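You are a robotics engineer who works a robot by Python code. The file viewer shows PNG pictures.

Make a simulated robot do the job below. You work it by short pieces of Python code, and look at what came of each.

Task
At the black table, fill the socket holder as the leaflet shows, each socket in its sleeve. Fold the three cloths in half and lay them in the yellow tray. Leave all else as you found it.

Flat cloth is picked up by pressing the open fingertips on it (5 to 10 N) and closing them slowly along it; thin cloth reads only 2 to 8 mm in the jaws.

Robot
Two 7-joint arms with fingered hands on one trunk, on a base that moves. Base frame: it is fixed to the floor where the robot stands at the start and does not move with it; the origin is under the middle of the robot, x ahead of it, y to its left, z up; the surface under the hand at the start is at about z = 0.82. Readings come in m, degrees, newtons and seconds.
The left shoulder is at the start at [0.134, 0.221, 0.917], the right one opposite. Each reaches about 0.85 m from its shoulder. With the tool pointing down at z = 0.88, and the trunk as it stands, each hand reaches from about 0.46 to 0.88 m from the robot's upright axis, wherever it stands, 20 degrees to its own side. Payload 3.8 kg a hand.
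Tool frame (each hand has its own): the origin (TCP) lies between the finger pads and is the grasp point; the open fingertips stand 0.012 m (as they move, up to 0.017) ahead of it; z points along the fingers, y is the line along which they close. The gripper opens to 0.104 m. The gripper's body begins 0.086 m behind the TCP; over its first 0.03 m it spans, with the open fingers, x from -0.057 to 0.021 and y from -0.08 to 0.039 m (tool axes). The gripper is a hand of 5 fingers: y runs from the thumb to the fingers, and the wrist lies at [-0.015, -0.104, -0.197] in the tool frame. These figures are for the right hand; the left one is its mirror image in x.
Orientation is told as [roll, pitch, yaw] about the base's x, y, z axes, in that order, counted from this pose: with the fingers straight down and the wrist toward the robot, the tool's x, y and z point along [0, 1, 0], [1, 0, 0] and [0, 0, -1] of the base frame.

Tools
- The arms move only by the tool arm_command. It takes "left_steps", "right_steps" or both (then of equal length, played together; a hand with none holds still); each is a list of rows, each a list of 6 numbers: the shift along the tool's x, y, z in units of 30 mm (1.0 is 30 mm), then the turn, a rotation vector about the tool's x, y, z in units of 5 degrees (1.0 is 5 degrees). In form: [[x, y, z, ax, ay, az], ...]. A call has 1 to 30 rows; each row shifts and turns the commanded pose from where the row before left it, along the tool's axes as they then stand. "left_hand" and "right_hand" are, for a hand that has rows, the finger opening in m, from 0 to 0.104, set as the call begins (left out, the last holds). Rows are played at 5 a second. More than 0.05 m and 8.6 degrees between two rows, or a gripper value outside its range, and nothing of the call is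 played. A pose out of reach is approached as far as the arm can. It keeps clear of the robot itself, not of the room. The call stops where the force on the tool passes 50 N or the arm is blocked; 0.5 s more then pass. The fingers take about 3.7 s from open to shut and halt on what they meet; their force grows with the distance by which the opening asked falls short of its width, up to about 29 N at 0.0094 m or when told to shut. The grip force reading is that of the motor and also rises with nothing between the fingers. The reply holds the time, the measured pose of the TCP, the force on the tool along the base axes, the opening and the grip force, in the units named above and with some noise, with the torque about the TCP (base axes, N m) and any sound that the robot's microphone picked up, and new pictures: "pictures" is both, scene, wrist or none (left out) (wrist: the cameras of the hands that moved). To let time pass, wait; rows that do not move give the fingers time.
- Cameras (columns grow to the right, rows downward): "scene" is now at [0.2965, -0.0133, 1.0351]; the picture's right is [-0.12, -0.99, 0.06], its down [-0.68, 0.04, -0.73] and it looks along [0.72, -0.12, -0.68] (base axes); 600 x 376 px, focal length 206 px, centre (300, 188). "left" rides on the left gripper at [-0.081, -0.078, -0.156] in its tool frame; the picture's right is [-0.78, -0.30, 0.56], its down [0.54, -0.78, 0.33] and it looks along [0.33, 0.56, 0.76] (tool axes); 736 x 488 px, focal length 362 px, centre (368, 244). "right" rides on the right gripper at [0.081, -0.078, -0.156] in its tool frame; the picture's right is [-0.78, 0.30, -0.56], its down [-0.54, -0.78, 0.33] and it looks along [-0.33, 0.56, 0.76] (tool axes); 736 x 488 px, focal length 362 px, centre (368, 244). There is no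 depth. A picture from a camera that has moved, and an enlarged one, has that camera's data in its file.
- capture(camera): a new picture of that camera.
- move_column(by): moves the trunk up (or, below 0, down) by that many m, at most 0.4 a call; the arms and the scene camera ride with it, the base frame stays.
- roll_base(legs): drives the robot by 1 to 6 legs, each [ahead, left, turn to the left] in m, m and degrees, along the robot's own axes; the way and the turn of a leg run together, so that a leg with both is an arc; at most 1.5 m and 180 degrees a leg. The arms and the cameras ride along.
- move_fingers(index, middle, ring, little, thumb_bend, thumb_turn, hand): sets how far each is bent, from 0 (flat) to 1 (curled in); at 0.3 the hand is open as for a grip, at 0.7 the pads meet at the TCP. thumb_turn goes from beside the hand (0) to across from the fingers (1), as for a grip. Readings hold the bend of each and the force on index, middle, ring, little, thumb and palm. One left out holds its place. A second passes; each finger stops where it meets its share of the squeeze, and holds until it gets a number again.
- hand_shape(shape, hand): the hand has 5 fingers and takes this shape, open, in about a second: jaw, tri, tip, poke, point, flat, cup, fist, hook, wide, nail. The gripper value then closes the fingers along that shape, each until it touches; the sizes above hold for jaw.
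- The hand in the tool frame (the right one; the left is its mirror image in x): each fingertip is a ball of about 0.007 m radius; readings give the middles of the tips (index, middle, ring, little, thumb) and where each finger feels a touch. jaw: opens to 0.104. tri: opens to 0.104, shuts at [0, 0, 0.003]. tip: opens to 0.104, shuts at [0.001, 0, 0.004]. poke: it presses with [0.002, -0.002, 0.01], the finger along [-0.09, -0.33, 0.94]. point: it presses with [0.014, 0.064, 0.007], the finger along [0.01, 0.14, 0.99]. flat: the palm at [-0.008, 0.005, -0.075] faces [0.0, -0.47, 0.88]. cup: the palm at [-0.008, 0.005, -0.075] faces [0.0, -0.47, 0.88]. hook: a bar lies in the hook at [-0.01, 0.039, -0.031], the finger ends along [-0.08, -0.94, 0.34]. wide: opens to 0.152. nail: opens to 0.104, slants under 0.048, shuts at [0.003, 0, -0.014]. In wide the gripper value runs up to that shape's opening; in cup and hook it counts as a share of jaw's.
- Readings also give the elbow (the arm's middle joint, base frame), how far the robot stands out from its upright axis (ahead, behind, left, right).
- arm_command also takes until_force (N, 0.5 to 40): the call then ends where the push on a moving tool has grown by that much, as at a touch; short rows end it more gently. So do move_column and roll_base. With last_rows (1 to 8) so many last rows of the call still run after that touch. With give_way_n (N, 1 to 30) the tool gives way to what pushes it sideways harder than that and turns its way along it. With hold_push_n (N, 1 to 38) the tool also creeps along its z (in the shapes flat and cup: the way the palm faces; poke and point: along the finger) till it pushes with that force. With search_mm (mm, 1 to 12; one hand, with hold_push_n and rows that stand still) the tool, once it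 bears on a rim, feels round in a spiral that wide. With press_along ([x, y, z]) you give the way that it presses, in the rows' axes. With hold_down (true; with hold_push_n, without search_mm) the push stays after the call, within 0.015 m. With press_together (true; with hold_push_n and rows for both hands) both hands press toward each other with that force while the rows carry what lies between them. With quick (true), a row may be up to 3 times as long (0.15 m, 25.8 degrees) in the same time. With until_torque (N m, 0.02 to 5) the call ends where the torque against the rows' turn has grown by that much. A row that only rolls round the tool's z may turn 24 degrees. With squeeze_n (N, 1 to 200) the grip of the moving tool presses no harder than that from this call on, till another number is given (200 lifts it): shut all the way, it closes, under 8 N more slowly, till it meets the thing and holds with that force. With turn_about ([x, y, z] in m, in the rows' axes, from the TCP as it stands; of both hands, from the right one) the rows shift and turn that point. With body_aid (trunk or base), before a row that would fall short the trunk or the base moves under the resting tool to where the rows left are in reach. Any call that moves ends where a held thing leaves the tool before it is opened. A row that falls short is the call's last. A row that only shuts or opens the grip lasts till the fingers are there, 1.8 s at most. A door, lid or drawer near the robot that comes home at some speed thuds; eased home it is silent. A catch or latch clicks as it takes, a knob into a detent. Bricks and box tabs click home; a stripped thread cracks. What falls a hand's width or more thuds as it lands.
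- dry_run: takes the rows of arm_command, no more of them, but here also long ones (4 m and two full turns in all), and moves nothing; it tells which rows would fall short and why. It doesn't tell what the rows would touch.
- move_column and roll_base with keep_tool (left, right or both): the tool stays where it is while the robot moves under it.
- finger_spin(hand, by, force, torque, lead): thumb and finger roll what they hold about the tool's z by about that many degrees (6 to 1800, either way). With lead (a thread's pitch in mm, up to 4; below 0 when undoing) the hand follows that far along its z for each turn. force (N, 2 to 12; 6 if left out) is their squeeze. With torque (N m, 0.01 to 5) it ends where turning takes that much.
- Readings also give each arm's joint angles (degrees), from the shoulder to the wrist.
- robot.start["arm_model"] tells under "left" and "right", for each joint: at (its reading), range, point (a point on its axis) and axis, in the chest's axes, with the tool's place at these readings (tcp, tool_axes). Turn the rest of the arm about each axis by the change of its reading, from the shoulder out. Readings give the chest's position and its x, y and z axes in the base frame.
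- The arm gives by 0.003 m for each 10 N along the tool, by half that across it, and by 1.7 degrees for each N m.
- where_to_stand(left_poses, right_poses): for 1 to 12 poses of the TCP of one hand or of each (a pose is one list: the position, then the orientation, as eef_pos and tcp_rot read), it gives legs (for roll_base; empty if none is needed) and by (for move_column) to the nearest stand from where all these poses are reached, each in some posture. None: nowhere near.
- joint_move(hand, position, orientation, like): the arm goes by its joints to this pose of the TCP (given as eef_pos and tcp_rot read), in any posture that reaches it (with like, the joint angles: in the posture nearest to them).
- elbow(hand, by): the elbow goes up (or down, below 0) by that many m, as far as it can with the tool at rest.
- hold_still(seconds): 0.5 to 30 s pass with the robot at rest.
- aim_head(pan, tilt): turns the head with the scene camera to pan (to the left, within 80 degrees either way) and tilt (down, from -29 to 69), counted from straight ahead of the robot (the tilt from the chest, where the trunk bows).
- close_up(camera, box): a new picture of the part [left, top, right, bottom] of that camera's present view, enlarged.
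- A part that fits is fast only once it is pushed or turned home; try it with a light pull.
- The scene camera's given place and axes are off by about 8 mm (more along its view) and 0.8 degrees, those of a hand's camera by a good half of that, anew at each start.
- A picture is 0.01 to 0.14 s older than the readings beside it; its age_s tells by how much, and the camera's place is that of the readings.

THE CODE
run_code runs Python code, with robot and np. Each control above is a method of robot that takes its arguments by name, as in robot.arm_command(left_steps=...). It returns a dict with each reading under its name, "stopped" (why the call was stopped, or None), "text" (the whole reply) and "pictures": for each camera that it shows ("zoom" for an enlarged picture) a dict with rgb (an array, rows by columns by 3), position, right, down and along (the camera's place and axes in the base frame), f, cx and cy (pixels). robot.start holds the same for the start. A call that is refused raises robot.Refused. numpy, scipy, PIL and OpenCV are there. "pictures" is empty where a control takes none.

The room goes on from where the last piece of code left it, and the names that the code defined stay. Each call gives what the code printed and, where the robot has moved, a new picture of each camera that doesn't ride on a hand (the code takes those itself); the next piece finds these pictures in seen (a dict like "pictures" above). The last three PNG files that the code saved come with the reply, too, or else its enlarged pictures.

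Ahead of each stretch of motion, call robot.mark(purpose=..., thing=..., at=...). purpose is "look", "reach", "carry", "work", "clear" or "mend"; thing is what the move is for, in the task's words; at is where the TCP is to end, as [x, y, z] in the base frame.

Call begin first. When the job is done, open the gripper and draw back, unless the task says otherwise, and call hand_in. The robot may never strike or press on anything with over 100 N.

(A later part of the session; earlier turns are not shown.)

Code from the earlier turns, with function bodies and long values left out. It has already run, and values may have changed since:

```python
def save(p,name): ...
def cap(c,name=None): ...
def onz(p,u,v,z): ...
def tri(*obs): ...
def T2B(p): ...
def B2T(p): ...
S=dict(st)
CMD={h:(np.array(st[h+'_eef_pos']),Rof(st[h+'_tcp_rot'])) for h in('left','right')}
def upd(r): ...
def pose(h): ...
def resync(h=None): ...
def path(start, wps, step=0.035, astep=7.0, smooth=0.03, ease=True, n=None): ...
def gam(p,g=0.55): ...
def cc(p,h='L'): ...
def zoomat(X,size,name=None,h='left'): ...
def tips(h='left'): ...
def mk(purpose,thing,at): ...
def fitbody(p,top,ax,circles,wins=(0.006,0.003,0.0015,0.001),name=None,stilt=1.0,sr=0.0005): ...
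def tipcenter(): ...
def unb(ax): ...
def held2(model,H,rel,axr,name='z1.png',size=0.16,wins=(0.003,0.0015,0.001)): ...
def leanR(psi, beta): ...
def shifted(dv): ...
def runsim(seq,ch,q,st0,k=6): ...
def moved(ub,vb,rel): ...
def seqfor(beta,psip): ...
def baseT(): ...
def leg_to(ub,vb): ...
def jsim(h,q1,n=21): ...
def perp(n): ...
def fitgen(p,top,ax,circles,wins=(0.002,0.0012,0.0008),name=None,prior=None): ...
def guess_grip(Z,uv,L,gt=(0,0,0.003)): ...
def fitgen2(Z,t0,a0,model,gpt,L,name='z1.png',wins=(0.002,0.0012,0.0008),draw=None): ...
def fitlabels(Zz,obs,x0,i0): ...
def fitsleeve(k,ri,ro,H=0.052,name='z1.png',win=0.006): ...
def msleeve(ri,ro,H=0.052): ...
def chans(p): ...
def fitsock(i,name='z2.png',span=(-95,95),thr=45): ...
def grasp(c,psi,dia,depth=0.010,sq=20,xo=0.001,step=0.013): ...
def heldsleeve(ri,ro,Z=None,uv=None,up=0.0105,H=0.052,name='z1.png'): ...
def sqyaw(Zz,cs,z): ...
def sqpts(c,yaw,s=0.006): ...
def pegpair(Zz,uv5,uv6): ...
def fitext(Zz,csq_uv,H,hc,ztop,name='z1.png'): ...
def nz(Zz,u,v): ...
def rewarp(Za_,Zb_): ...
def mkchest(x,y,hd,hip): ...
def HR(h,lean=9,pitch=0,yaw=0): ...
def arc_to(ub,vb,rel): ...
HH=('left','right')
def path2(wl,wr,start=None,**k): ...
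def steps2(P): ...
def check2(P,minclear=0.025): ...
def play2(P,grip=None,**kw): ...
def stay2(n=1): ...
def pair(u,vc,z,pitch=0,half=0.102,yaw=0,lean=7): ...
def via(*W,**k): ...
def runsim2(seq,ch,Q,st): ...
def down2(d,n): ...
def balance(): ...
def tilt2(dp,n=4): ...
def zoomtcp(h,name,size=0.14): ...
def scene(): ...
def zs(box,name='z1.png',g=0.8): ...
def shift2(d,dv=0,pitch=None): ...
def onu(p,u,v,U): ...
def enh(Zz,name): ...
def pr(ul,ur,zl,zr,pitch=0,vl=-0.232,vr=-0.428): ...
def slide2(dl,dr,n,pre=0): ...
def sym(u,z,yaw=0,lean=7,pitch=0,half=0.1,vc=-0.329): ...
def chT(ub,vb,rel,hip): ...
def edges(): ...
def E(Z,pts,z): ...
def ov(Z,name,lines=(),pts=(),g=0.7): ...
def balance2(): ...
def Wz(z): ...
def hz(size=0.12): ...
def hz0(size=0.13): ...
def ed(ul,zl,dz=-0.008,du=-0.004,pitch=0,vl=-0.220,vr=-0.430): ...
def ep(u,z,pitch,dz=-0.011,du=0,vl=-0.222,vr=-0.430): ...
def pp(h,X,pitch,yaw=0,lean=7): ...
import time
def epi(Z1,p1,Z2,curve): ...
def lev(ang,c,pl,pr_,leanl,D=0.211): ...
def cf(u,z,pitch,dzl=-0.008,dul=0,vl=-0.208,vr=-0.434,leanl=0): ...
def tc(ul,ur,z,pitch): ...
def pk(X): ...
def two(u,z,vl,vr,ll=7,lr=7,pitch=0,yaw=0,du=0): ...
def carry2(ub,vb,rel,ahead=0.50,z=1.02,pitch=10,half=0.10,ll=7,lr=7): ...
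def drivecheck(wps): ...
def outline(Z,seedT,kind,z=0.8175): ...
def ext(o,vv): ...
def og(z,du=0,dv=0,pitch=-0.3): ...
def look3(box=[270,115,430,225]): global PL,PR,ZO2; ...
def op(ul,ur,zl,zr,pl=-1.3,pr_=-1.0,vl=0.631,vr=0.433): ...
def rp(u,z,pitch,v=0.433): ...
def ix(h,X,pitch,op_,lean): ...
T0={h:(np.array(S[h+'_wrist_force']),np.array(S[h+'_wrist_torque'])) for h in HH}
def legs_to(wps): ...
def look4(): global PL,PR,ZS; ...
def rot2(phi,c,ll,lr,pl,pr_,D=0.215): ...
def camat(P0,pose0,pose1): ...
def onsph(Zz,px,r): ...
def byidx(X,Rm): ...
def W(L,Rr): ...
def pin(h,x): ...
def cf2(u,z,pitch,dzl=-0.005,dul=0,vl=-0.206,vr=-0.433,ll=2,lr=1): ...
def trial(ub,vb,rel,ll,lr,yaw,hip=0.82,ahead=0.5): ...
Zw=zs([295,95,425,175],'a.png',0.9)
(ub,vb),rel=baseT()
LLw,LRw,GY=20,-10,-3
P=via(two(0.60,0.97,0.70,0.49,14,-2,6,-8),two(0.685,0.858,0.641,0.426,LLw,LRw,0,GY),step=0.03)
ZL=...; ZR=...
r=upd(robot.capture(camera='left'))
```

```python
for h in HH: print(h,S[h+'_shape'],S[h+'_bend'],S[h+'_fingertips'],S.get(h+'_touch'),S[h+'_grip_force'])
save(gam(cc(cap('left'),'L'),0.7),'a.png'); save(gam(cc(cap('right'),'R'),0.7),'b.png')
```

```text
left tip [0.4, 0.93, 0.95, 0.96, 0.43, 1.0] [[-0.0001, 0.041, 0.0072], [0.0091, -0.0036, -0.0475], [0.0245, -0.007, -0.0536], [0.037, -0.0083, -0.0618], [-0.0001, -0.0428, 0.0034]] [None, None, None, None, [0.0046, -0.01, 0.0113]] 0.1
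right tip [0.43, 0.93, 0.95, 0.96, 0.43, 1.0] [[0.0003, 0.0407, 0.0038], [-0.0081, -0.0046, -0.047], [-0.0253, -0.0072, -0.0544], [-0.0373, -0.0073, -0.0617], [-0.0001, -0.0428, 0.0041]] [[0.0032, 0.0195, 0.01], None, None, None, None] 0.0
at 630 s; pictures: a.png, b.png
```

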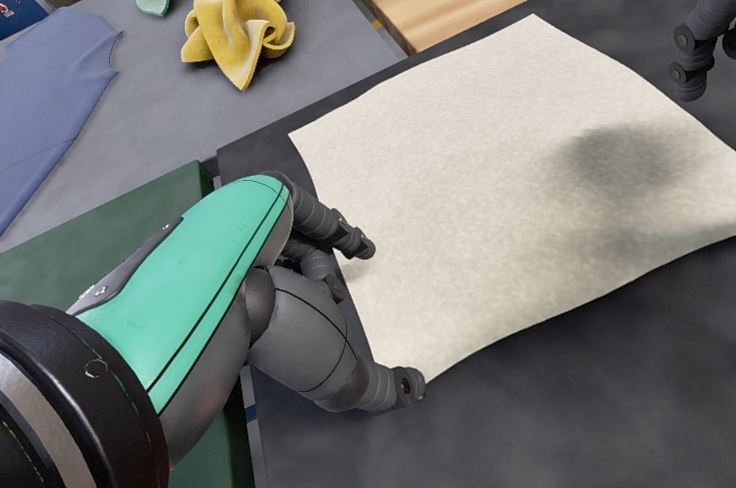

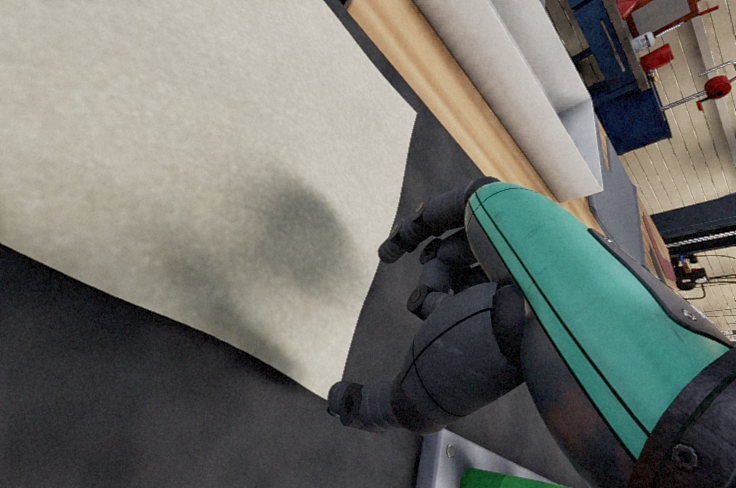

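```python
r=upd(robot.hold_still(seconds=0.5))
for h in HH: print(h,S[h+'_opening'],S[h+'_bend'],S[h+'_fingertips'][::4],S[h+'_wrist_force'],S[h+'_wrist_torque'])
```

```text
left 0.0837 [0.4, 0.93, 0.95, 0.96, 0.43, 1.0] [[-0.0001, 0.041, 0.0072], [-0.0001, -0.0428, 0.0034]] [0.3, -0.2, 0.6] [0.06, 0.06, 0.01]
right 0.0686 [0.43, 0.93, 0.95, 0.96, 0.43, 1.0] [[0.0003, 0.0407, 0.0038], [-0.0001, -0.0428, 0.0041]] [-0.3, 0.2, 0.1] [-0.02, -0.03, -0.01]
at 633 s; pictures: scene
```

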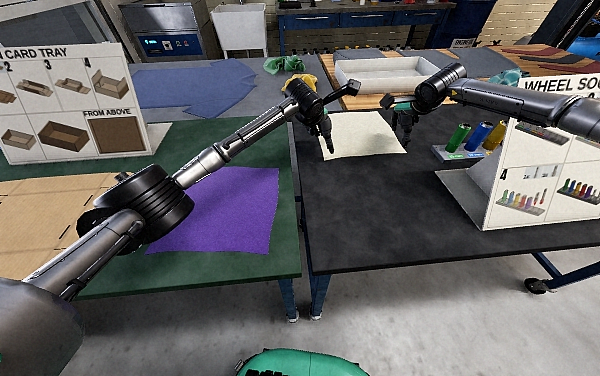

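```python
mk('reach','white cloth',T2B([0.685,0.641,0.83]))
r=upd(robot.hand_shape(shape='tip',hand='left'))
h='left'; print(h,S[h+'_opening'],S[h+'_bend'],S[h+'_fingertips'][::4])
```

```text
left 0.091 [0.31, 0.93, 0.95, 0.96, 0.35, 0.98] [[-0.0002, 0.0583, 0.0022], [0.0007, -0.0591, 0.0006]]
at 634 s; pictures: scene
```

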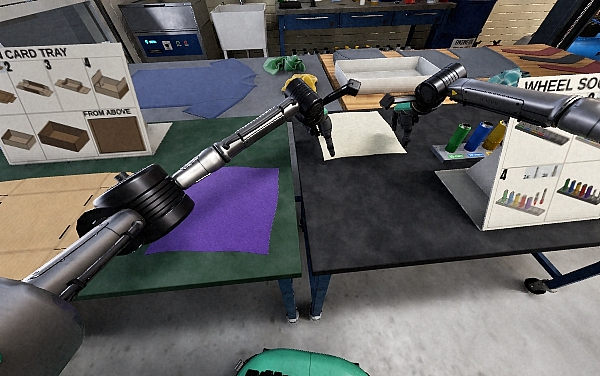

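```python
def wp(zl,zr,pl=0.3,pr=0.3,ul=0.683,ur=0.685): return {'left':(T2B([ul,0.639,zl]),HR('left',LLw,pl,GY)),'right':(T2B([ur,0.4265,zr]),HR('right',LRw,pr,GY))}
P=via(wp(0.8355,0.8365),n=6)
r=play2({h:P[h]+[P[h][-1]]*2 for h in HH},grip=0.07)
for h in HH: print(h,S[h+'_opening'],S[h+'_bend'],S[h+'_fingertips'][::4],[np.round(B2T(t),4).tolist() for t in tips(h)][::4])
T0={h:(np.array(S[h+'_wrist_force']),np.array(S[h+'_wrist_torque'])) for h in HH}; print(T0)
```

```text
Traceback (most recent call last):
  File "code289", line 3, in <module>
    P=via(wp(0.8355,0.8365),n=6)
  File "code125", line 23, in via
    def via(*W,**k): return path2([w['left'] for w in W],[w['right'] for w in W],**k)
                            ~~~~~^^^^^^^^^^^^^^^^^^^^^^^^^^^^^^^^^^^^^^^^^^^^^^^^^^^^
  File "code125", line 5, in path2
    return {'left':path(st['left'],wl,n=n,**k),'right':path(st['right'],wr,n=n,**k)}
                   ~~~~^^^^^^^^^^^^^^^^^^^^^^^
TypeError: path() got multiple values for keyword argument 'n'
at 634 s; pictures: none, as the robot has not moved
```

```python
def both(Wp,n,ease=True): return {h:path(CMD[h],[Wp[h]],n=n,ease=ease) for h in HH}
P=both(wp(0.8355,0.8365),6)
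r=play2({h:P[h]+[P[h][-1]]*2 for h in HH},grip=0.07)
for h in HH: print(h,S[h+'_opening'],S[h+'_bend'],S[h+'_fingertips'][::4],[np.round(B2T(t),4).tolist() for t in tips(h)][::4])
T0={h:(np.array(S[h+'_wrist_force']),np.array(S[h+'_wrist_torque'])) for h in HH}; print(T0)
```

```text
left T [0.6832 0.6394 0.8358] miss [0.3 0.4 0.3] F [0.4, 0.0, 0.3] open 0.0697 grip 0.1 ff [0.1, 0.0, 0.0, 0.0, 0.0, 0.0] q [76, 16, -61, 69, 37, -64, 65]
right T [0.6849 0.4269 0.8372] miss [-0.1  0.4  0.7] F [-0.1, 0.2, 0.2] open 0.0686 grip 0.0 ff [0.1, 0.0, 0.0, 0.1, 0.0, 0.0] q [104, 26, -108, 54, -103, 46, -154]
left 0.0697 [0.43, 0.93, 0.95, 0.96, 0.43, 1.0] [[-0.0002, 0.0416, 0.004], [-0.0004, -0.0434, 0.003]] [[0.7247, 0.6356, 0.8323], [0.6398, 0.6404, 0.833]]
right 0.0686 [0.43, 0.93, 0.95, 0.96, 0.43, 1.0] [[0.0003, 0.0407, 0.0038], [-0.0001, -0.0428, 0.0041]] [[0.7255, 0.4244, 0.8335], [0.6421, 0.4282, 0.8331]]
{'left': (array([0.4, 0. , 0.3]), array([ 0.  ,  0.06, -0.01])), 'right': (array([-0.1,  0.2,  0.2]), array([-0.02,  0.01, -0.02]))}
at 637 s; pictures: scene
```

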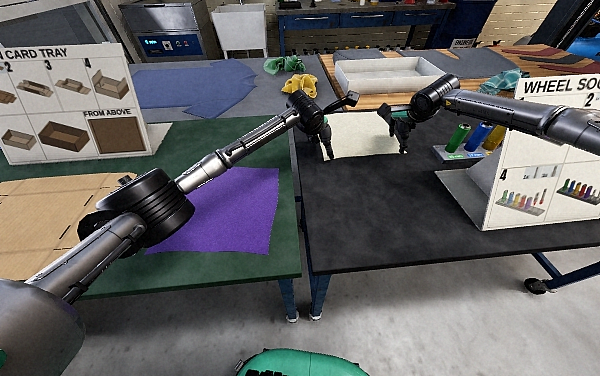

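```python
zl,zr=0.8285,0.8300
P=both(wp(zl,zr),4)
r=play2({h:P[h]+[P[h][-1]]*2 for h in HH})
balance2()
for h in HH: print(S[h+'_touch'])
```

```text
left T [0.6827 0.6391 0.8302] miss [-0.3  0.2  1.7] F [0.4, -0.6, 3.2] open 0.0699 grip 0.2 ff [0.1, 0.0, 0.1, 0.0, 0.3, 0.1] q [75, 16, -61, 69, 36, -63, 65]
right T [0.6857 0.4265 0.8309] miss [ 0.7 -0.1  0.9] F [-0.2, 0.5, 2.7] open 0.0689 grip 0.0 ff [0.0, 0.0, 0.0, 0.0, 2.4, 0.0] q [104, 25, -108, 53, -103, 46, -155]
left F [ 0.0721 -0.5957  2.9   ] offset toward index 27.8 mm [[0.7242, 0.6356, 0.8267], [0.6393, 0.6398, 0.8273]]
right F [-0.1353  0.2858  2.5   ] offset toward index -49.4 mm [[0.7264, 0.4239, 0.8272], [0.6419, 0.4285, 0.8279]]
[None, None, None, None, [0.0047, -0.0466, 0.0115]]
[None, None, None, None, [0.0044, -0.049, 0.0112]]
at 640 s; pictures: scene
```

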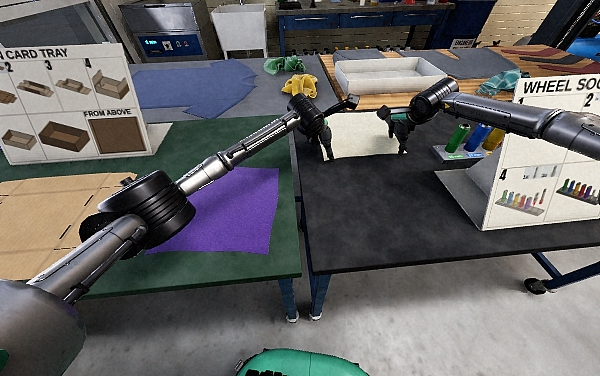

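```python
zl,zr=0.8273,0.8287; pl,pr=0.3,-1.2
P=both(wp(zl,zr,pl,pr),2,False)
r=play2({h:P[h]+[P[h][-1]]*2 for h in HH})
balance2()
for h in HH: print(S[h+'_touch'])
```

```text
left T [0.6824 0.6394 0.8299] miss [-0.5  0.5  2.6] F [1.4, -0.2, 7.4] open 0.0694 grip 0.0 ff [0.1, 0.1, 0.0, 0.0, 4.9, 0.0] q [75, 16, -61, 69, 36, -62, 65]
right T [0.6848 0.4274 0.8312] miss [-0.1  0.9  2.5] F [-0.1, 0.9, 5.8] open 0.0713 grip 0.1 ff [4.0, 0.1, 0.1, 0.0, 0.0, 0.1] q [103, 25, -108, 52, -102, 46, -156]
left F [ 1.0168 -0.0784  7.1   ] offset toward index -21.8 mm [[0.7239, 0.6355, 0.8266], [0.6393, 0.6392, 0.8266]]
right F [-0.0841  0.6949  5.6   ] offset toward index 41.7 mm [[0.7262, 0.4235, 0.8262], [0.6419, 0.4292, 0.8291]]
[None, None, None, None, [0.004, -0.0469, 0.0109]]
[[0.0028, 0.047, 0.0116], None, None, None, None]
at 641 s; pictures: scene
```

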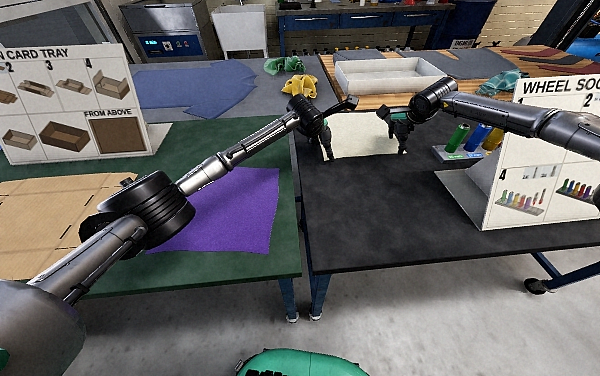

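```python
zl,zr=0.8274,0.8284; pl,pr=-0.45,-0.45
P=both(wp(zl,zr,pl,pr),2,False)
r=play2({h:P[h]+[P[h][-1]]*2 for h in HH})
balance2()
for h in HH: print(S[h+'_touch'])
ZL=zoomat(T2B([0.685,0.635,0.8175]),0.17,None,'left'); save(gam(ZL,0.8),'b.png')
ZR=zoomat(T2B([0.685,0.435,0.8175]),0.17,None,'right'); save(gam(ZR,0.7),'c.png')
```

```text
left T [0.6832 0.639  0.8302] miss [ 0.2 -0.   2.8] F [-0.3, 1.8, 10.0] open 0.0689 grip 0.1 ff [2.9, 0.0, 0.0, 0.0, 2.2, 0.1] q [75, 15, -61, 68, 36, -63, 65]
right T [0.6849 0.4268 0.8304] miss [-0.1  0.3  2. ] F [0.9, 1.3, 7.7] open 0.0689 grip 0.1 ff [5.8, 0.0, 0.0, 0.0, 0.9, 0.0] q [103, 25, -108, 52, -103, 46, -156]
left F [-0.9112  1.7029  9.7   ] offset toward index 20.7 mm [[0.7247, 0.6355, 0.8265], [0.6402, 0.6407, 0.8274]]
right F [0.8606 1.2122 7.5   ] offset toward index 36.4 mm [[0.7277, 0.4234, 0.8265], [0.642, 0.4285, 0.8281]]
[[0.0056, 0.0451, 0.01], None, None, None, [0.0061, -0.0478, 0.0112]]
[[0.0023, 0.0472, 0.0114], None, None, None, [0.0051, -0.0465, 0.0108]]
at 642 s; pictures: scene, b.png, c.png
```

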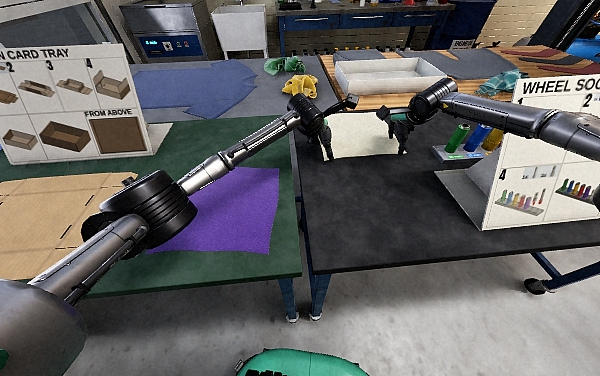

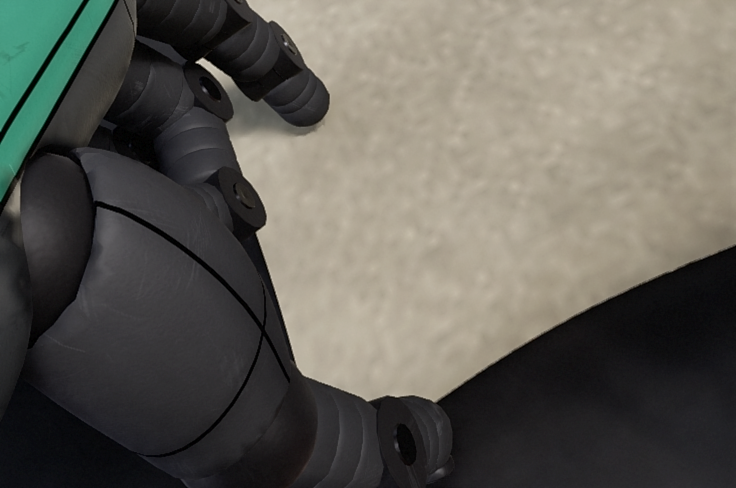

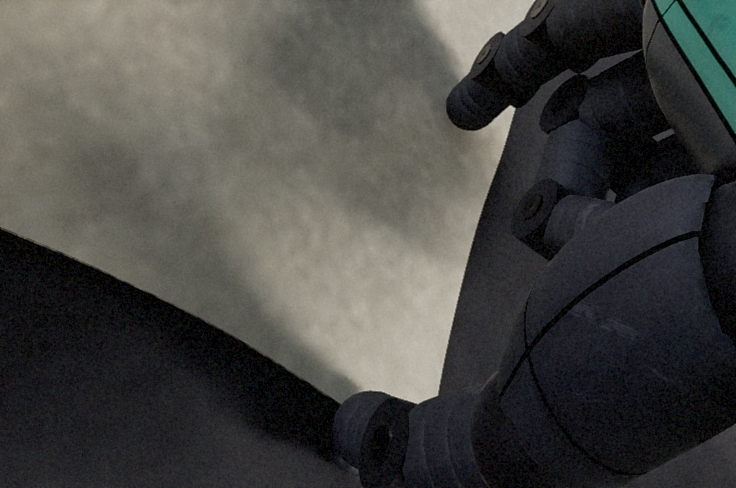

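```python
zl,zr=0.8282,0.8285; pl,pr=-0.45,-0.35
P=both(wp(zl,zr,pl,pr),1,False)
r=play2({h:P[h]+[P[h][-1]]*15 for h in HH},grip=0.0,squeeze_n=7.8)
print(r['stopped']); balance2()
for h in HH: print(S[h+'_touch'],S[h+'_fingertips'][::4])
ZL=zoomat(T2B([0.685,0.63,0.825]),0.17,None,'left'); save(gam(ZL,0.8),'b.png')
ZR=zoomat(T2B([0.685,0.44,0.825]),0.17,None,'right'); save(gam(ZR,0.7),'c.png')
Zw=zs([295,95,425,175],'a.png',0.9)
```

```text
left T [0.6865 0.6394 0.8299] miss [ 3.5 -0.   1.7] F [7.8, -1.3, 11.8] open 0.0321 grip 7.8 ff [9.7, 0.0, 0.0, 0.1, 0.1, 0.0] q [75, 15, -61, 68, 37, -62, 64]
right T [0.6889 0.4262 0.8307] miss [ 3.8 -0.7  2.2] F [6.0, -0.5, 10.2] open 0.0373 grip 8.0 ff [9.3, 0.1, 0.1, 0.0, 0.0, 0.0] q [103, 24, -108, 51, -103, 46, -156]
None
left F [ 7.5026 -0.4016 11.5   ] offset toward index 32.2 mm [[0.71, 0.6355, 0.8263], [0.6722, 0.6395, 0.8291]]
right F [ 6.1399  0.0379 10.    ] offset toward index 34.7 mm [[0.7174, 0.4222, 0.8273], [0.6727, 0.4277, 0.8288]]
[[0.0034, 0.0252, 0.0108], None, None, None, None] [[-0.0012, 0.0237, 0.0044], [-0.0004, -0.0142, 0.0009]]
[[0.0023, 0.0309, 0.0121], None, None, None, None] [[-0.0019, 0.0287, 0.0039], [0.0009, -0.0162, 0.0017]]
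at 646 s; pictures: scene, b.png, c.png, a.png
```

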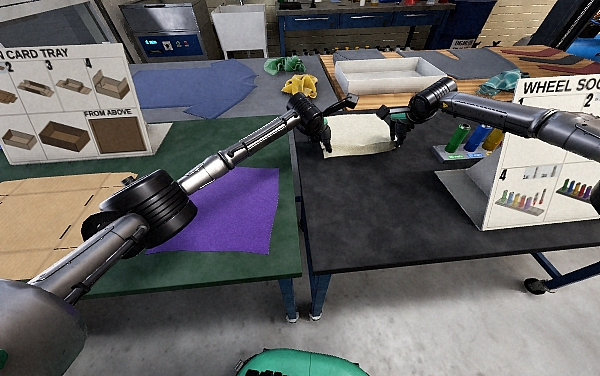

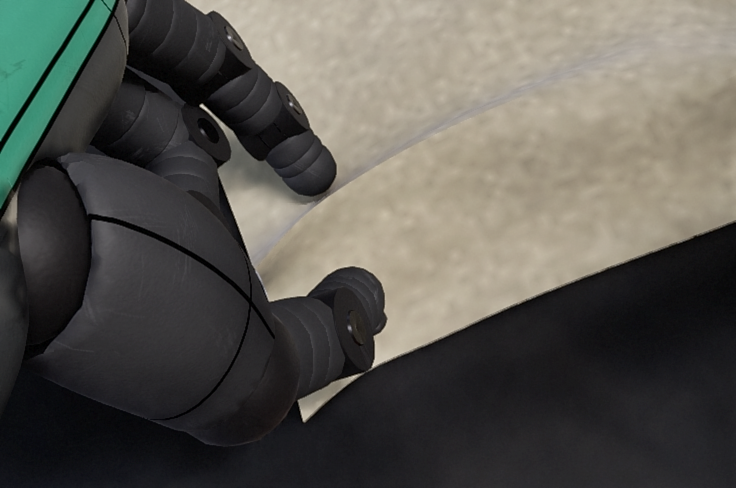

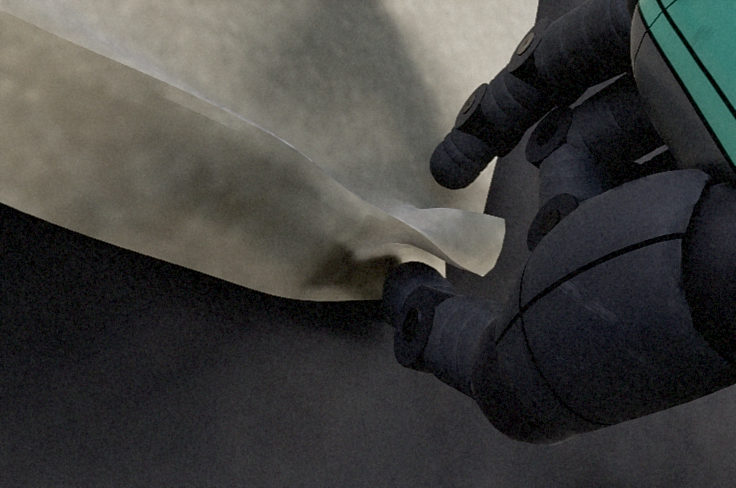

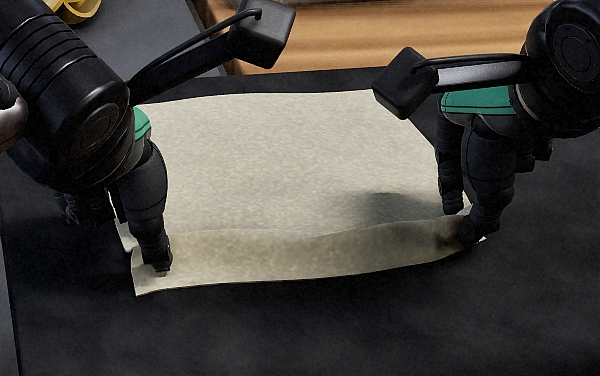

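```python
ZL2=zoomat(T2B([0.69,0.64,0.83]),0.09,None,'left'); save(gam(ZL2,0.8),'b.png')
ZR2=zoomat(T2B([0.69,0.425,0.83]),0.09,None,'right'); save(gam(ZR2,0.6),'c.png')
Zw2=zs([312,125,412,165],'a.png',0.8)
```

```text
at 647 s; pictures: b.png, c.png, a.png
```

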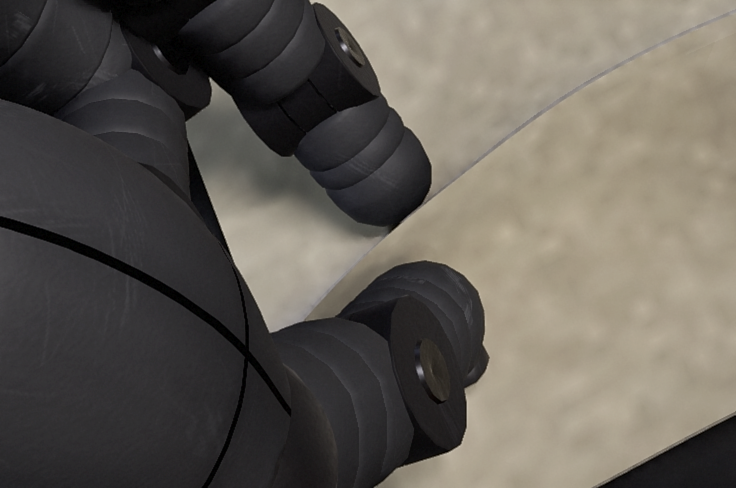

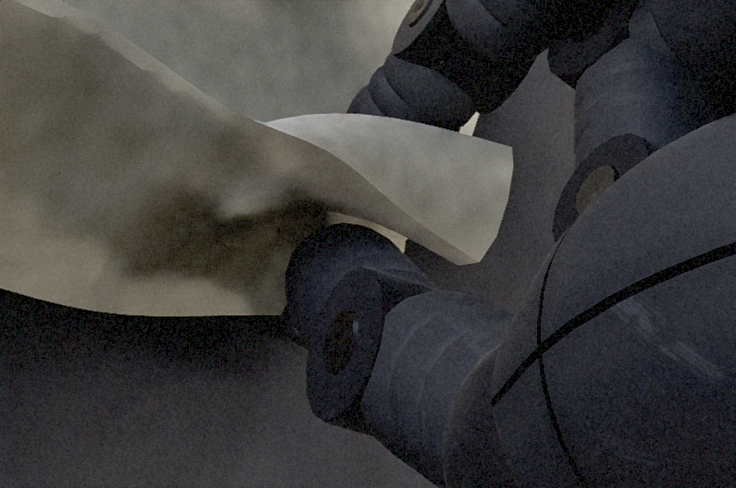

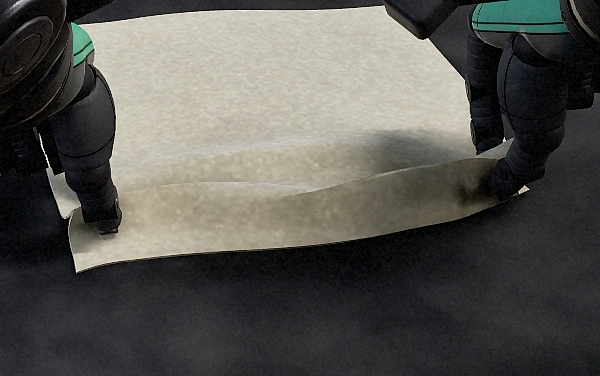

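```python
resync()
print([np.round(B2T(CMD[h][0]),4) for h in HH])
zl,zr=0.8296,0.8298
Wp=wp(zl,zr,0.0,0.0,0.686,0.689)
P=both(Wp,2,False)
r=play2({h:P[h]+[P[h][-1]]*7 for h in HH},grip=0.0,squeeze_n=12)
print(r['stopped']); balance2()
for h in HH: print(S[h+'_touch'],S[h+'_fingertips'][::4])
ZL=zoomat(T2B([0.685,0.63,0.83]),0.14,None,'left'); save(gam(ZL,0.8),'b.png')
ZR=zoomat(T2B([0.685,0.435,0.83]),0.14,None,'right'); save(gam(ZR,0.6),'c.png')
Zw2=zs([305,115,420,170],'a.png',0.8)
```

```text
[array([0.6865, 0.6394, 0.8299]), array([0.6889, 0.4262, 0.8307])]
left T [0.6856 0.6392 0.8291] miss [-0.4  0.2 -0.5] F [6.1, -0.6, 11.1] open 0.0124 grip 11.9 ff [7.8, 0.1, 0.0, 0.1, 0.0, 0.0] q [75, 15, -61, 67, 37, -63, 64]
right T [0.6884 0.4257 0.8306] miss [-0.6 -0.7  0.8] F [4.8, -1.7, 11.9] open 0.0149 grip 11.9 ff [8.2, 0.1, 0.0, 0.0, 0.0, 0.0] q [103, 24, -108, 51, -102, 46, -156]
None
left F [ 5.7308  0.0891 10.8   ] offset toward index 13.1 mm [[0.6964, 0.6366, 0.8265], [0.6813, 0.6379, 0.8298]]
right F [ 5.0928 -1.2976 11.7   ] offset toward index 16.9 mm [[0.7015, 0.4252, 0.8275], [0.6849, 0.4269, 0.83]]
[[0.0033, 0.0112, 0.0101], None, None, None, None] [[-0.0011, 0.011, 0.003], [-0.0016, -0.0042, -0.0001]]
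[[0.0029, 0.0144, 0.0106], None, None, None, None] [[0.0008, 0.0131, 0.003], [0.0011, -0.0036, 0.0004]]
at 650 s; pictures: scene, b.png, c.png, a.png
```

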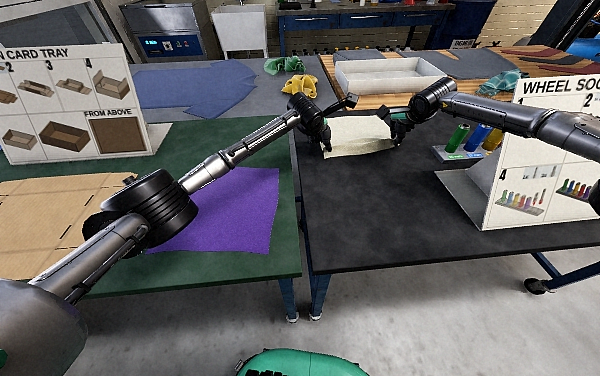

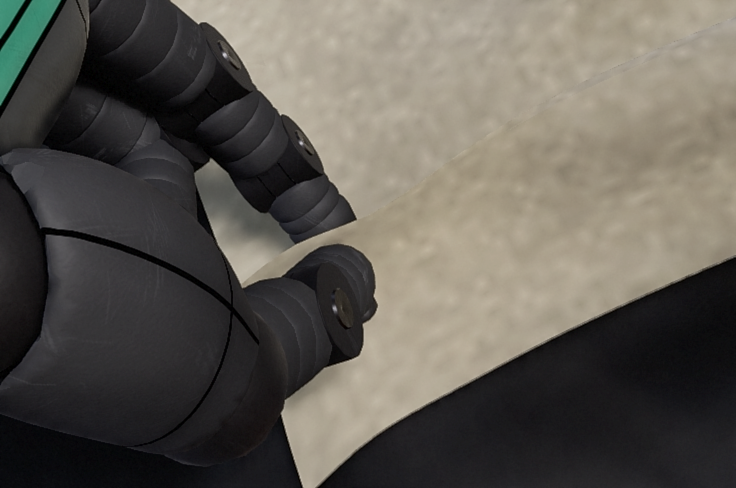

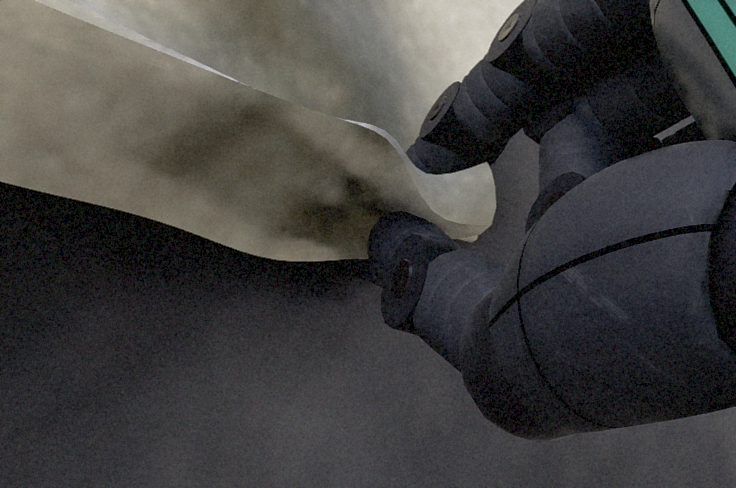

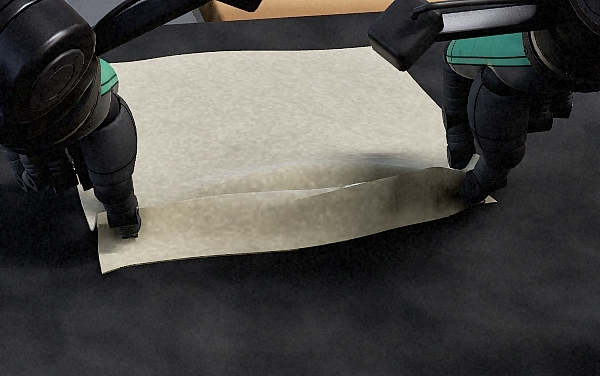

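```python
mk('carry','white cloth',T2B([0.70,0.54,1.09]))
P={h:[(CMD[h][0]+[0,0,dz],CMD[h][1]) for dz in (0.0015,0.003,0.0045,0.006,0.006,0.010,0.016,0.022,0.022)] for h in HH}
r=play2(P)
print(r['stopped'])
for h in HH: print(S[h+'_fingertips'][::4])
ZL=zoomat(T2B([0.685,0.63,0.84]),0.14,None,'left'); save(gam(ZL,0.8),'b.png')
ZR=zoomat(T2B([0.685,0.435,0.84]),0.14,None,'right'); save(gam(ZR,0.6),'c.png')
Zw2=zs([305,110,420,170],'a.png',0.8)
```

```text
left T [0.6831 0.6372 0.8424] miss [-2.7 -1.7 -8.7] F [0.6, 0.1, 0.6] open 0.0062 grip 5.4 ff [0.1, 0.1, 0.1, 0.0, 0.1, 0.0] q [76, 15, -60, 68, 38, -65, 64]
right T [0.6856 0.4252 0.8439] miss [-2.9 -0.1 -8.7] F [0.1, 0.2, 0.1] open 0.01 grip 5.5 ff [0.0, 0.0, 0.1, 0.0, 0.1, 0.0] q [105, 24, -107, 52, -101, 48, -157]
None
[[-0.0002, 0.0092, 0.0031], [-0.0003, -0.0069, 0.0022]]
[[0.0012, 0.0101, 0.0028], [0.0008, -0.0074, 0.0018]]
at 653 s; pictures: scene, b.png, c.png, a.png
```

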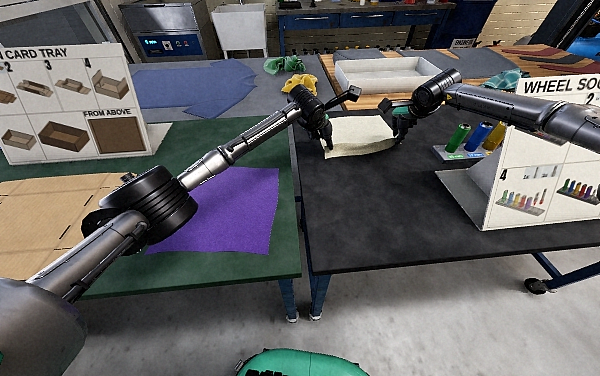

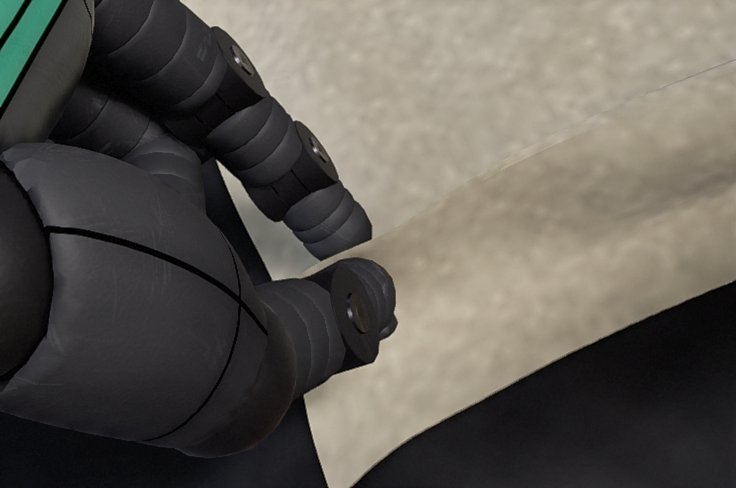

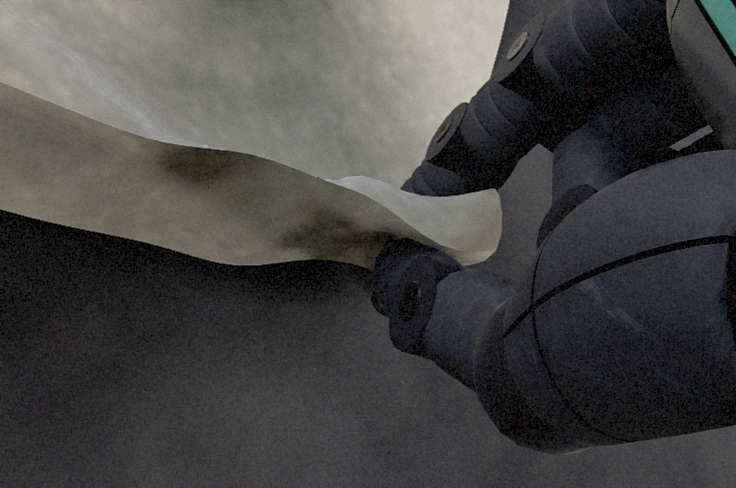

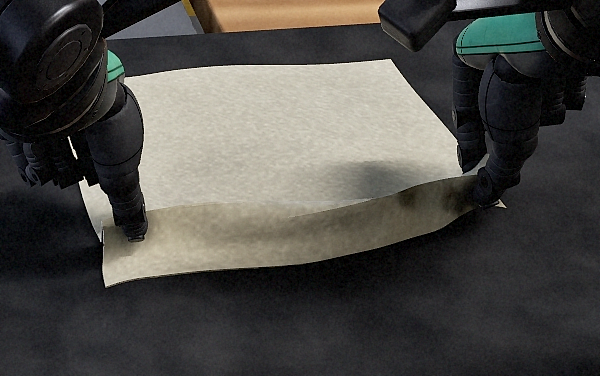

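```python
P={h:[(CMD[h][0]+T2B([du,0,dz]),CMD[h][1]) for du,dz in ((0.0005,0.004),(0.002,0.012),(0.004,0.022),(0.006,0.032),(0.008,0.04),(0.008,0.04))] for h in HH}
r=play2(P)
print(r['stopped'])
for h in HH: print(S[h+'_fingertips'][::4])
ZL=zoomat(T2B([0.69,0.63,0.87]),0.14,None,'left'); save(gam(ZL,0.8),'b.png')
ZR=zoomat(T2B([0.69,0.435,0.87]),0.14,None,'right'); save(gam(ZR,0.6),'c.png')
Zw2=zs([305,100,420,170],'a.png',0.8)
```

```text
left T [0.6915 0.6378 0.8828] miss [0.5 0.6 0.4] F [0.3, -0.3, 0.4] open 0.0062 grip 5.9 ff [0.0, 0.1, 0.1, 0.1, 0.0, 0.0] q [80, 14, -58, 67, 40, -69, 61]
right T [0.6941 0.4255 0.8841] miss [0.6 0.2 0.2] F [0.1, 0.4, 0.1] open 0.01 grip 5.1 ff [0.0, 0.1, 0.0, 0.1, 0.0, 0.1] q [107, 23, -105, 48, -98, 52, -161]
None
[[-0.0002, 0.0092, 0.0031], [-0.0003, -0.0069, 0.0022]]
[[0.0012, 0.0101, 0.0028], [0.0005, -0.0062, 0.0012]]
at 654 s; pictures: scene, b.png, c.png, a.png
```

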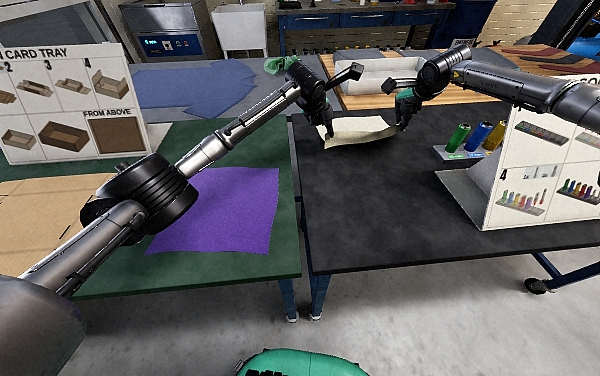

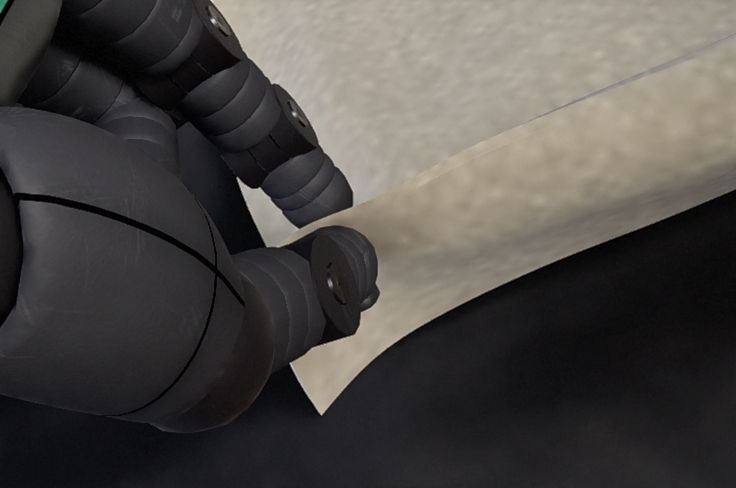

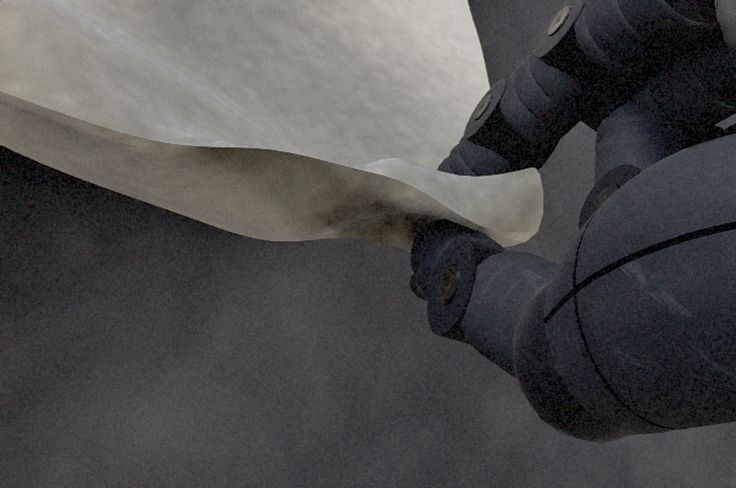

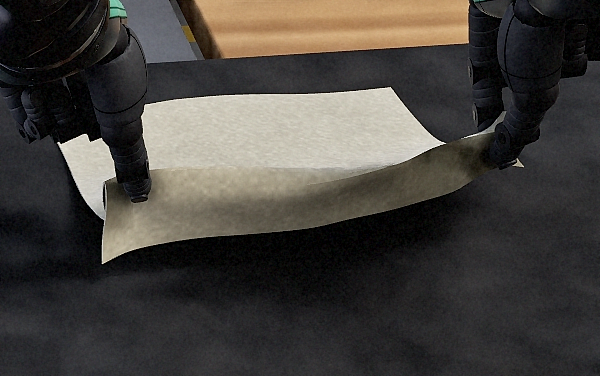

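```python
Cw=carry2(ub,vb,rel,ahead=0.47,z=1.10,pitch=8,half=0.106,ll=12,lr=0)
P=via(two(0.715,0.98,0.647,0.435,19,-9,4,-3),two(0.70,1.085,0.675,0.463,17,-6,8,-5),two(0.60,1.10,0.745,0.536,14,-3,8,-9,0.017),Cw,step=0.022)
print(len(P['left']),np.round([np.linalg.norm(pin('left',a)-pin('right',b)) for a,b in zip(P['left'],P['right'])],3))
print('cams',np.round([np.linalg.norm(a[0]+a[1]@[-0.081,-0.078,-0.156]-b[0]-b[1]@[0.081,-0.078,-0.156]) for a,b in zip(P['left'],P['right'])],3))
ok=check2(P); print(ok)
```

```text
25 [0.212 0.211 0.211 0.211 0.21  0.209 0.208 0.208 0.208 0.206 0.204 0.203
 0.204 0.206 0.208 0.209 0.21  0.211 0.211 0.211 0.211 0.211 0.211 0.211
 0.211]
cams [0.088 0.088 0.087 0.086 0.085 0.083 0.082 0.082 0.081 0.08  0.079 0.078
 0.079 0.08  0.082 0.083 0.083 0.084 0.084 0.084 0.085 0.085 0.085 0.085
 0.085]
sim n 25 maxerr 0.1mm 0.0deg min clear 245 at row 0 sphere 11 qend [  87.   44.  -38.  128.   64. -106.   67.]
sim n 25 maxerr 0.1mm 0.0deg min clear 45 at row 0 sphere 16 qend [ 143.   50.  -96.  125.  -97.   84. -105.]
['every row is in reach']
True
at 654 s; pictures: scene
```

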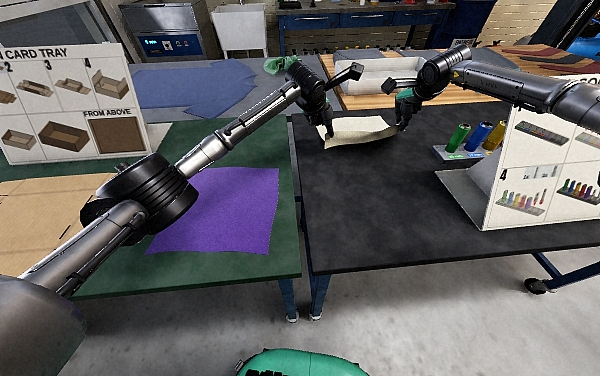

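```python
mk('carry','white cloth',Cw['left'][0])
r=play2({h:P[h]+[P[h][-1]] for h in HH}); print(r['stopped'])
PL=cc(cap('left'),'L'); save(gam(PL,0.8),'b.png')
PR=cc(cap('right'),'R'); save(gam(PR,0.7),'c.png')
Zs=zs([210,10,450,230],'a.png',0.8)
wps=[(-0.135,0.62,0),(-0.135,-0.36,0),(0.03,-0.489,4.8)]
drivecheck(wps)
```

```text
left T [0.4774 0.796  1.0992] miss [-0.  -0.2 -0.8] F [0.3, 0.1, 0.5] open 0.0062 grip 5.4 ff [0.0, 0.0, 0.0, 0.1, 0.0, 0.0] q [91, 47, -42, 128, 66, -102, 69]
right T [0.4291 0.5891 1.0996] miss [-1.  -0.4 -0.4] F [0.0, 0.1, 0.1] open 0.007 grip 5.5 ff [0.1, 0.0, 0.0, 0.0, 0.1, 0.1] q [145, 50, -98, 125, -96, 83, -105]
None
[-0.135  0.62   0.   ] {'left': 390, 'right': 177}
[-0.135 -0.36   0.   ] {'left': 133, 'right': 136}
[ 0.03  -0.489  4.8  ] {'left': 151, 'right': 416}
at 661 s; pictures: scene, b.png, c.png, a.png
```

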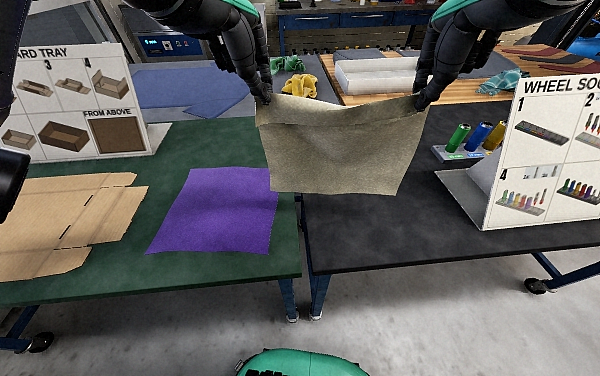

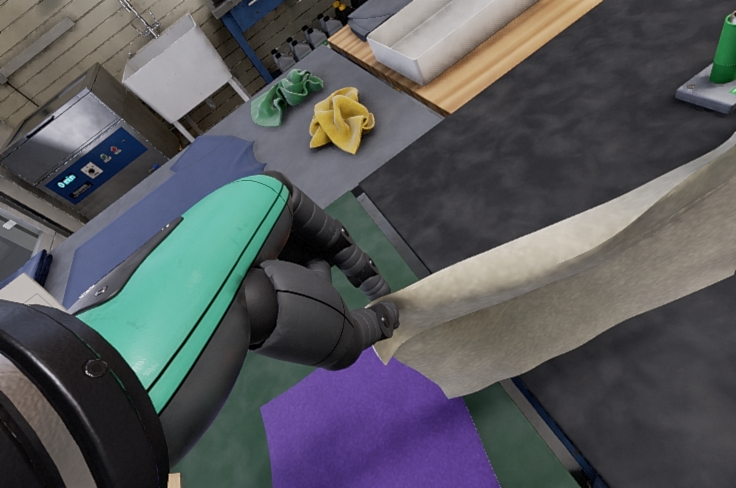

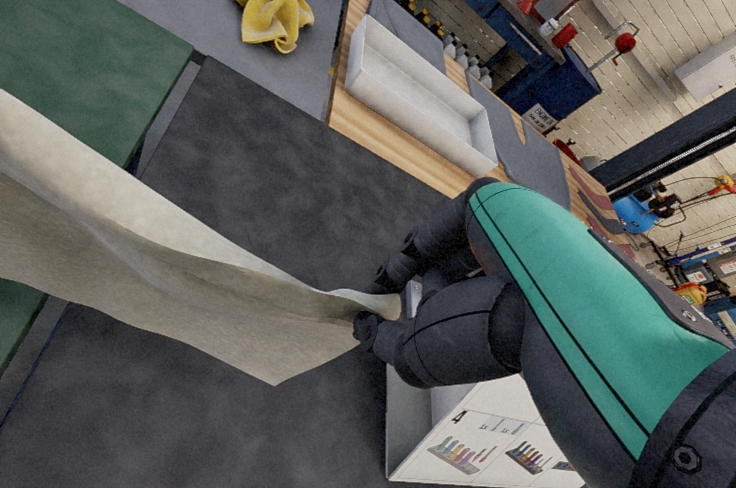

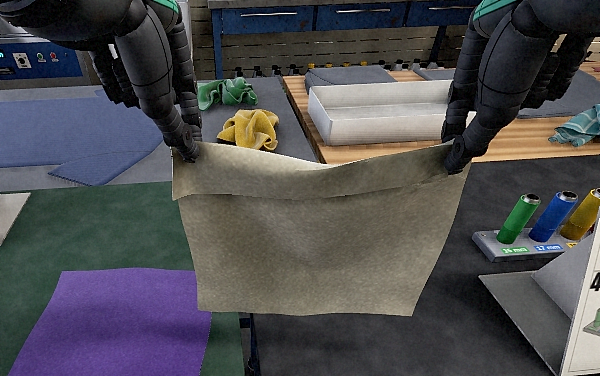

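```python
wps=[(-0.135,0.62,0),(-0.135,-0.36,0),(0.036,-0.505,5.5)]
drivecheck(wps)
mk('carry','white cloth',T2B([0.495,-0.355,1.10]))
r=upd(robot.roll_base(legs=legs_to(wps))); resync()
print(r['stopped'],baseT(),[ (S[h+'_opening'],S[h+'_grip_force']) for h in HH],[np.round(B2T(pin(h,pose(h))),4) for h in HH])
time.sleep(1.0)
PL=cc(cap('left'),'L'); save(gam(PL,0.8),'b.png')
PR=cc(cap('right'),'R'); save(gam(PR,0.7),'c.png')
Zs=zs([220,50,460,230],'a.png',0.8)
```

```text
[-0.135  0.62   0.   ] {'left': 390, 'right': 177}
[-0.135 -0.36   0.   ] {'left': 133, 'right': 136}
[ 0.036 -0.505  5.5  ] {'left': 150, 'right': 416}
None (array([ 0.0286, -0.4903]), 5.300000000000001) [(0.0062, 5.5), (0.007, 4.9)] [array([ 0.4848, -0.3411,  1.0963]), array([ 0.5048, -0.5516,  1.0961])]
at 671 s; pictures: scene, b.png, c.png, a.png
```

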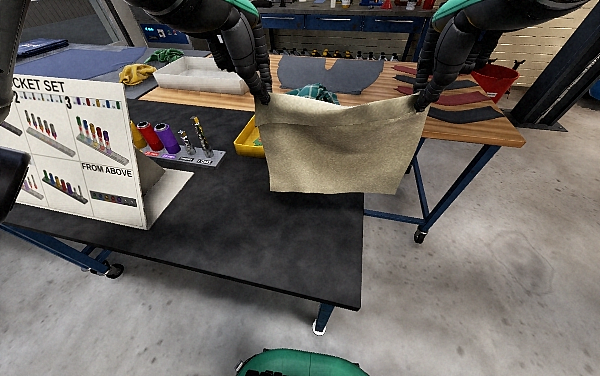

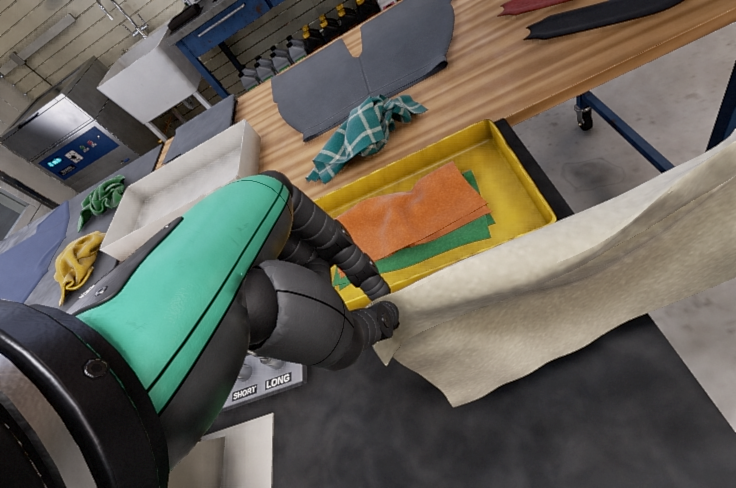

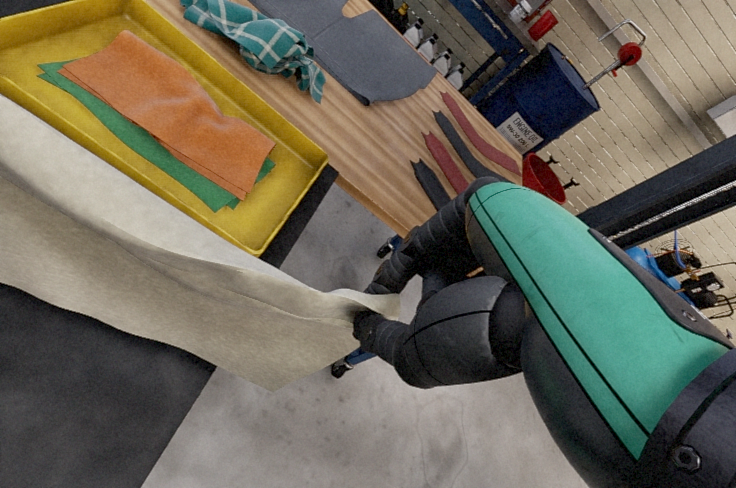

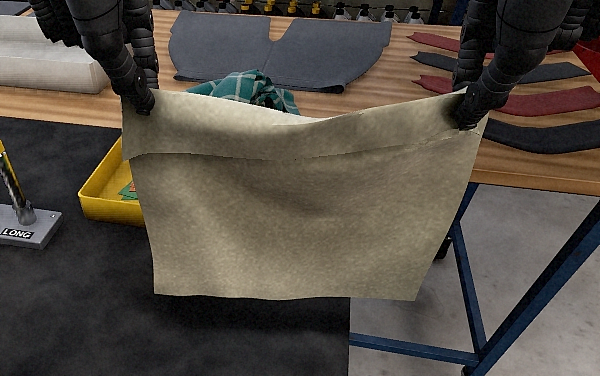

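```python
for n,a,b in [('BL',(Zs,153,293),(PL,453,407)),('BR',(Zs,415,300),(PR,272,391)),('flapL',(Zs,125,160),(PL,385,364))]:
    x,e=tri(a,b); print(n,np.round(B2T(x),4),e)
ZL=zoomat(T2B([0.48,-0.39,1.07]),0.16,None,'left'); save(gam(ZL,0.9),'b.png')
ZR=zoomat(T2B([0.50,-0.52,1.08]),0.16,None,'right'); save(gam(ZR,0.7),'c.png')
Zt=zs([245,75,445,145],'a.png',0.9)
```

```text
BL [ 0.4812 -0.3214  0.8906] [0.0017, 0.0017]
BR [ 0.5192 -0.5824  0.8964] [0.0014, 0.0014]
flapL [ 0.4744 -0.3215  1.0502] [0.0, 0.0]
at 672 s; pictures: b.png, c.png, a.png
```

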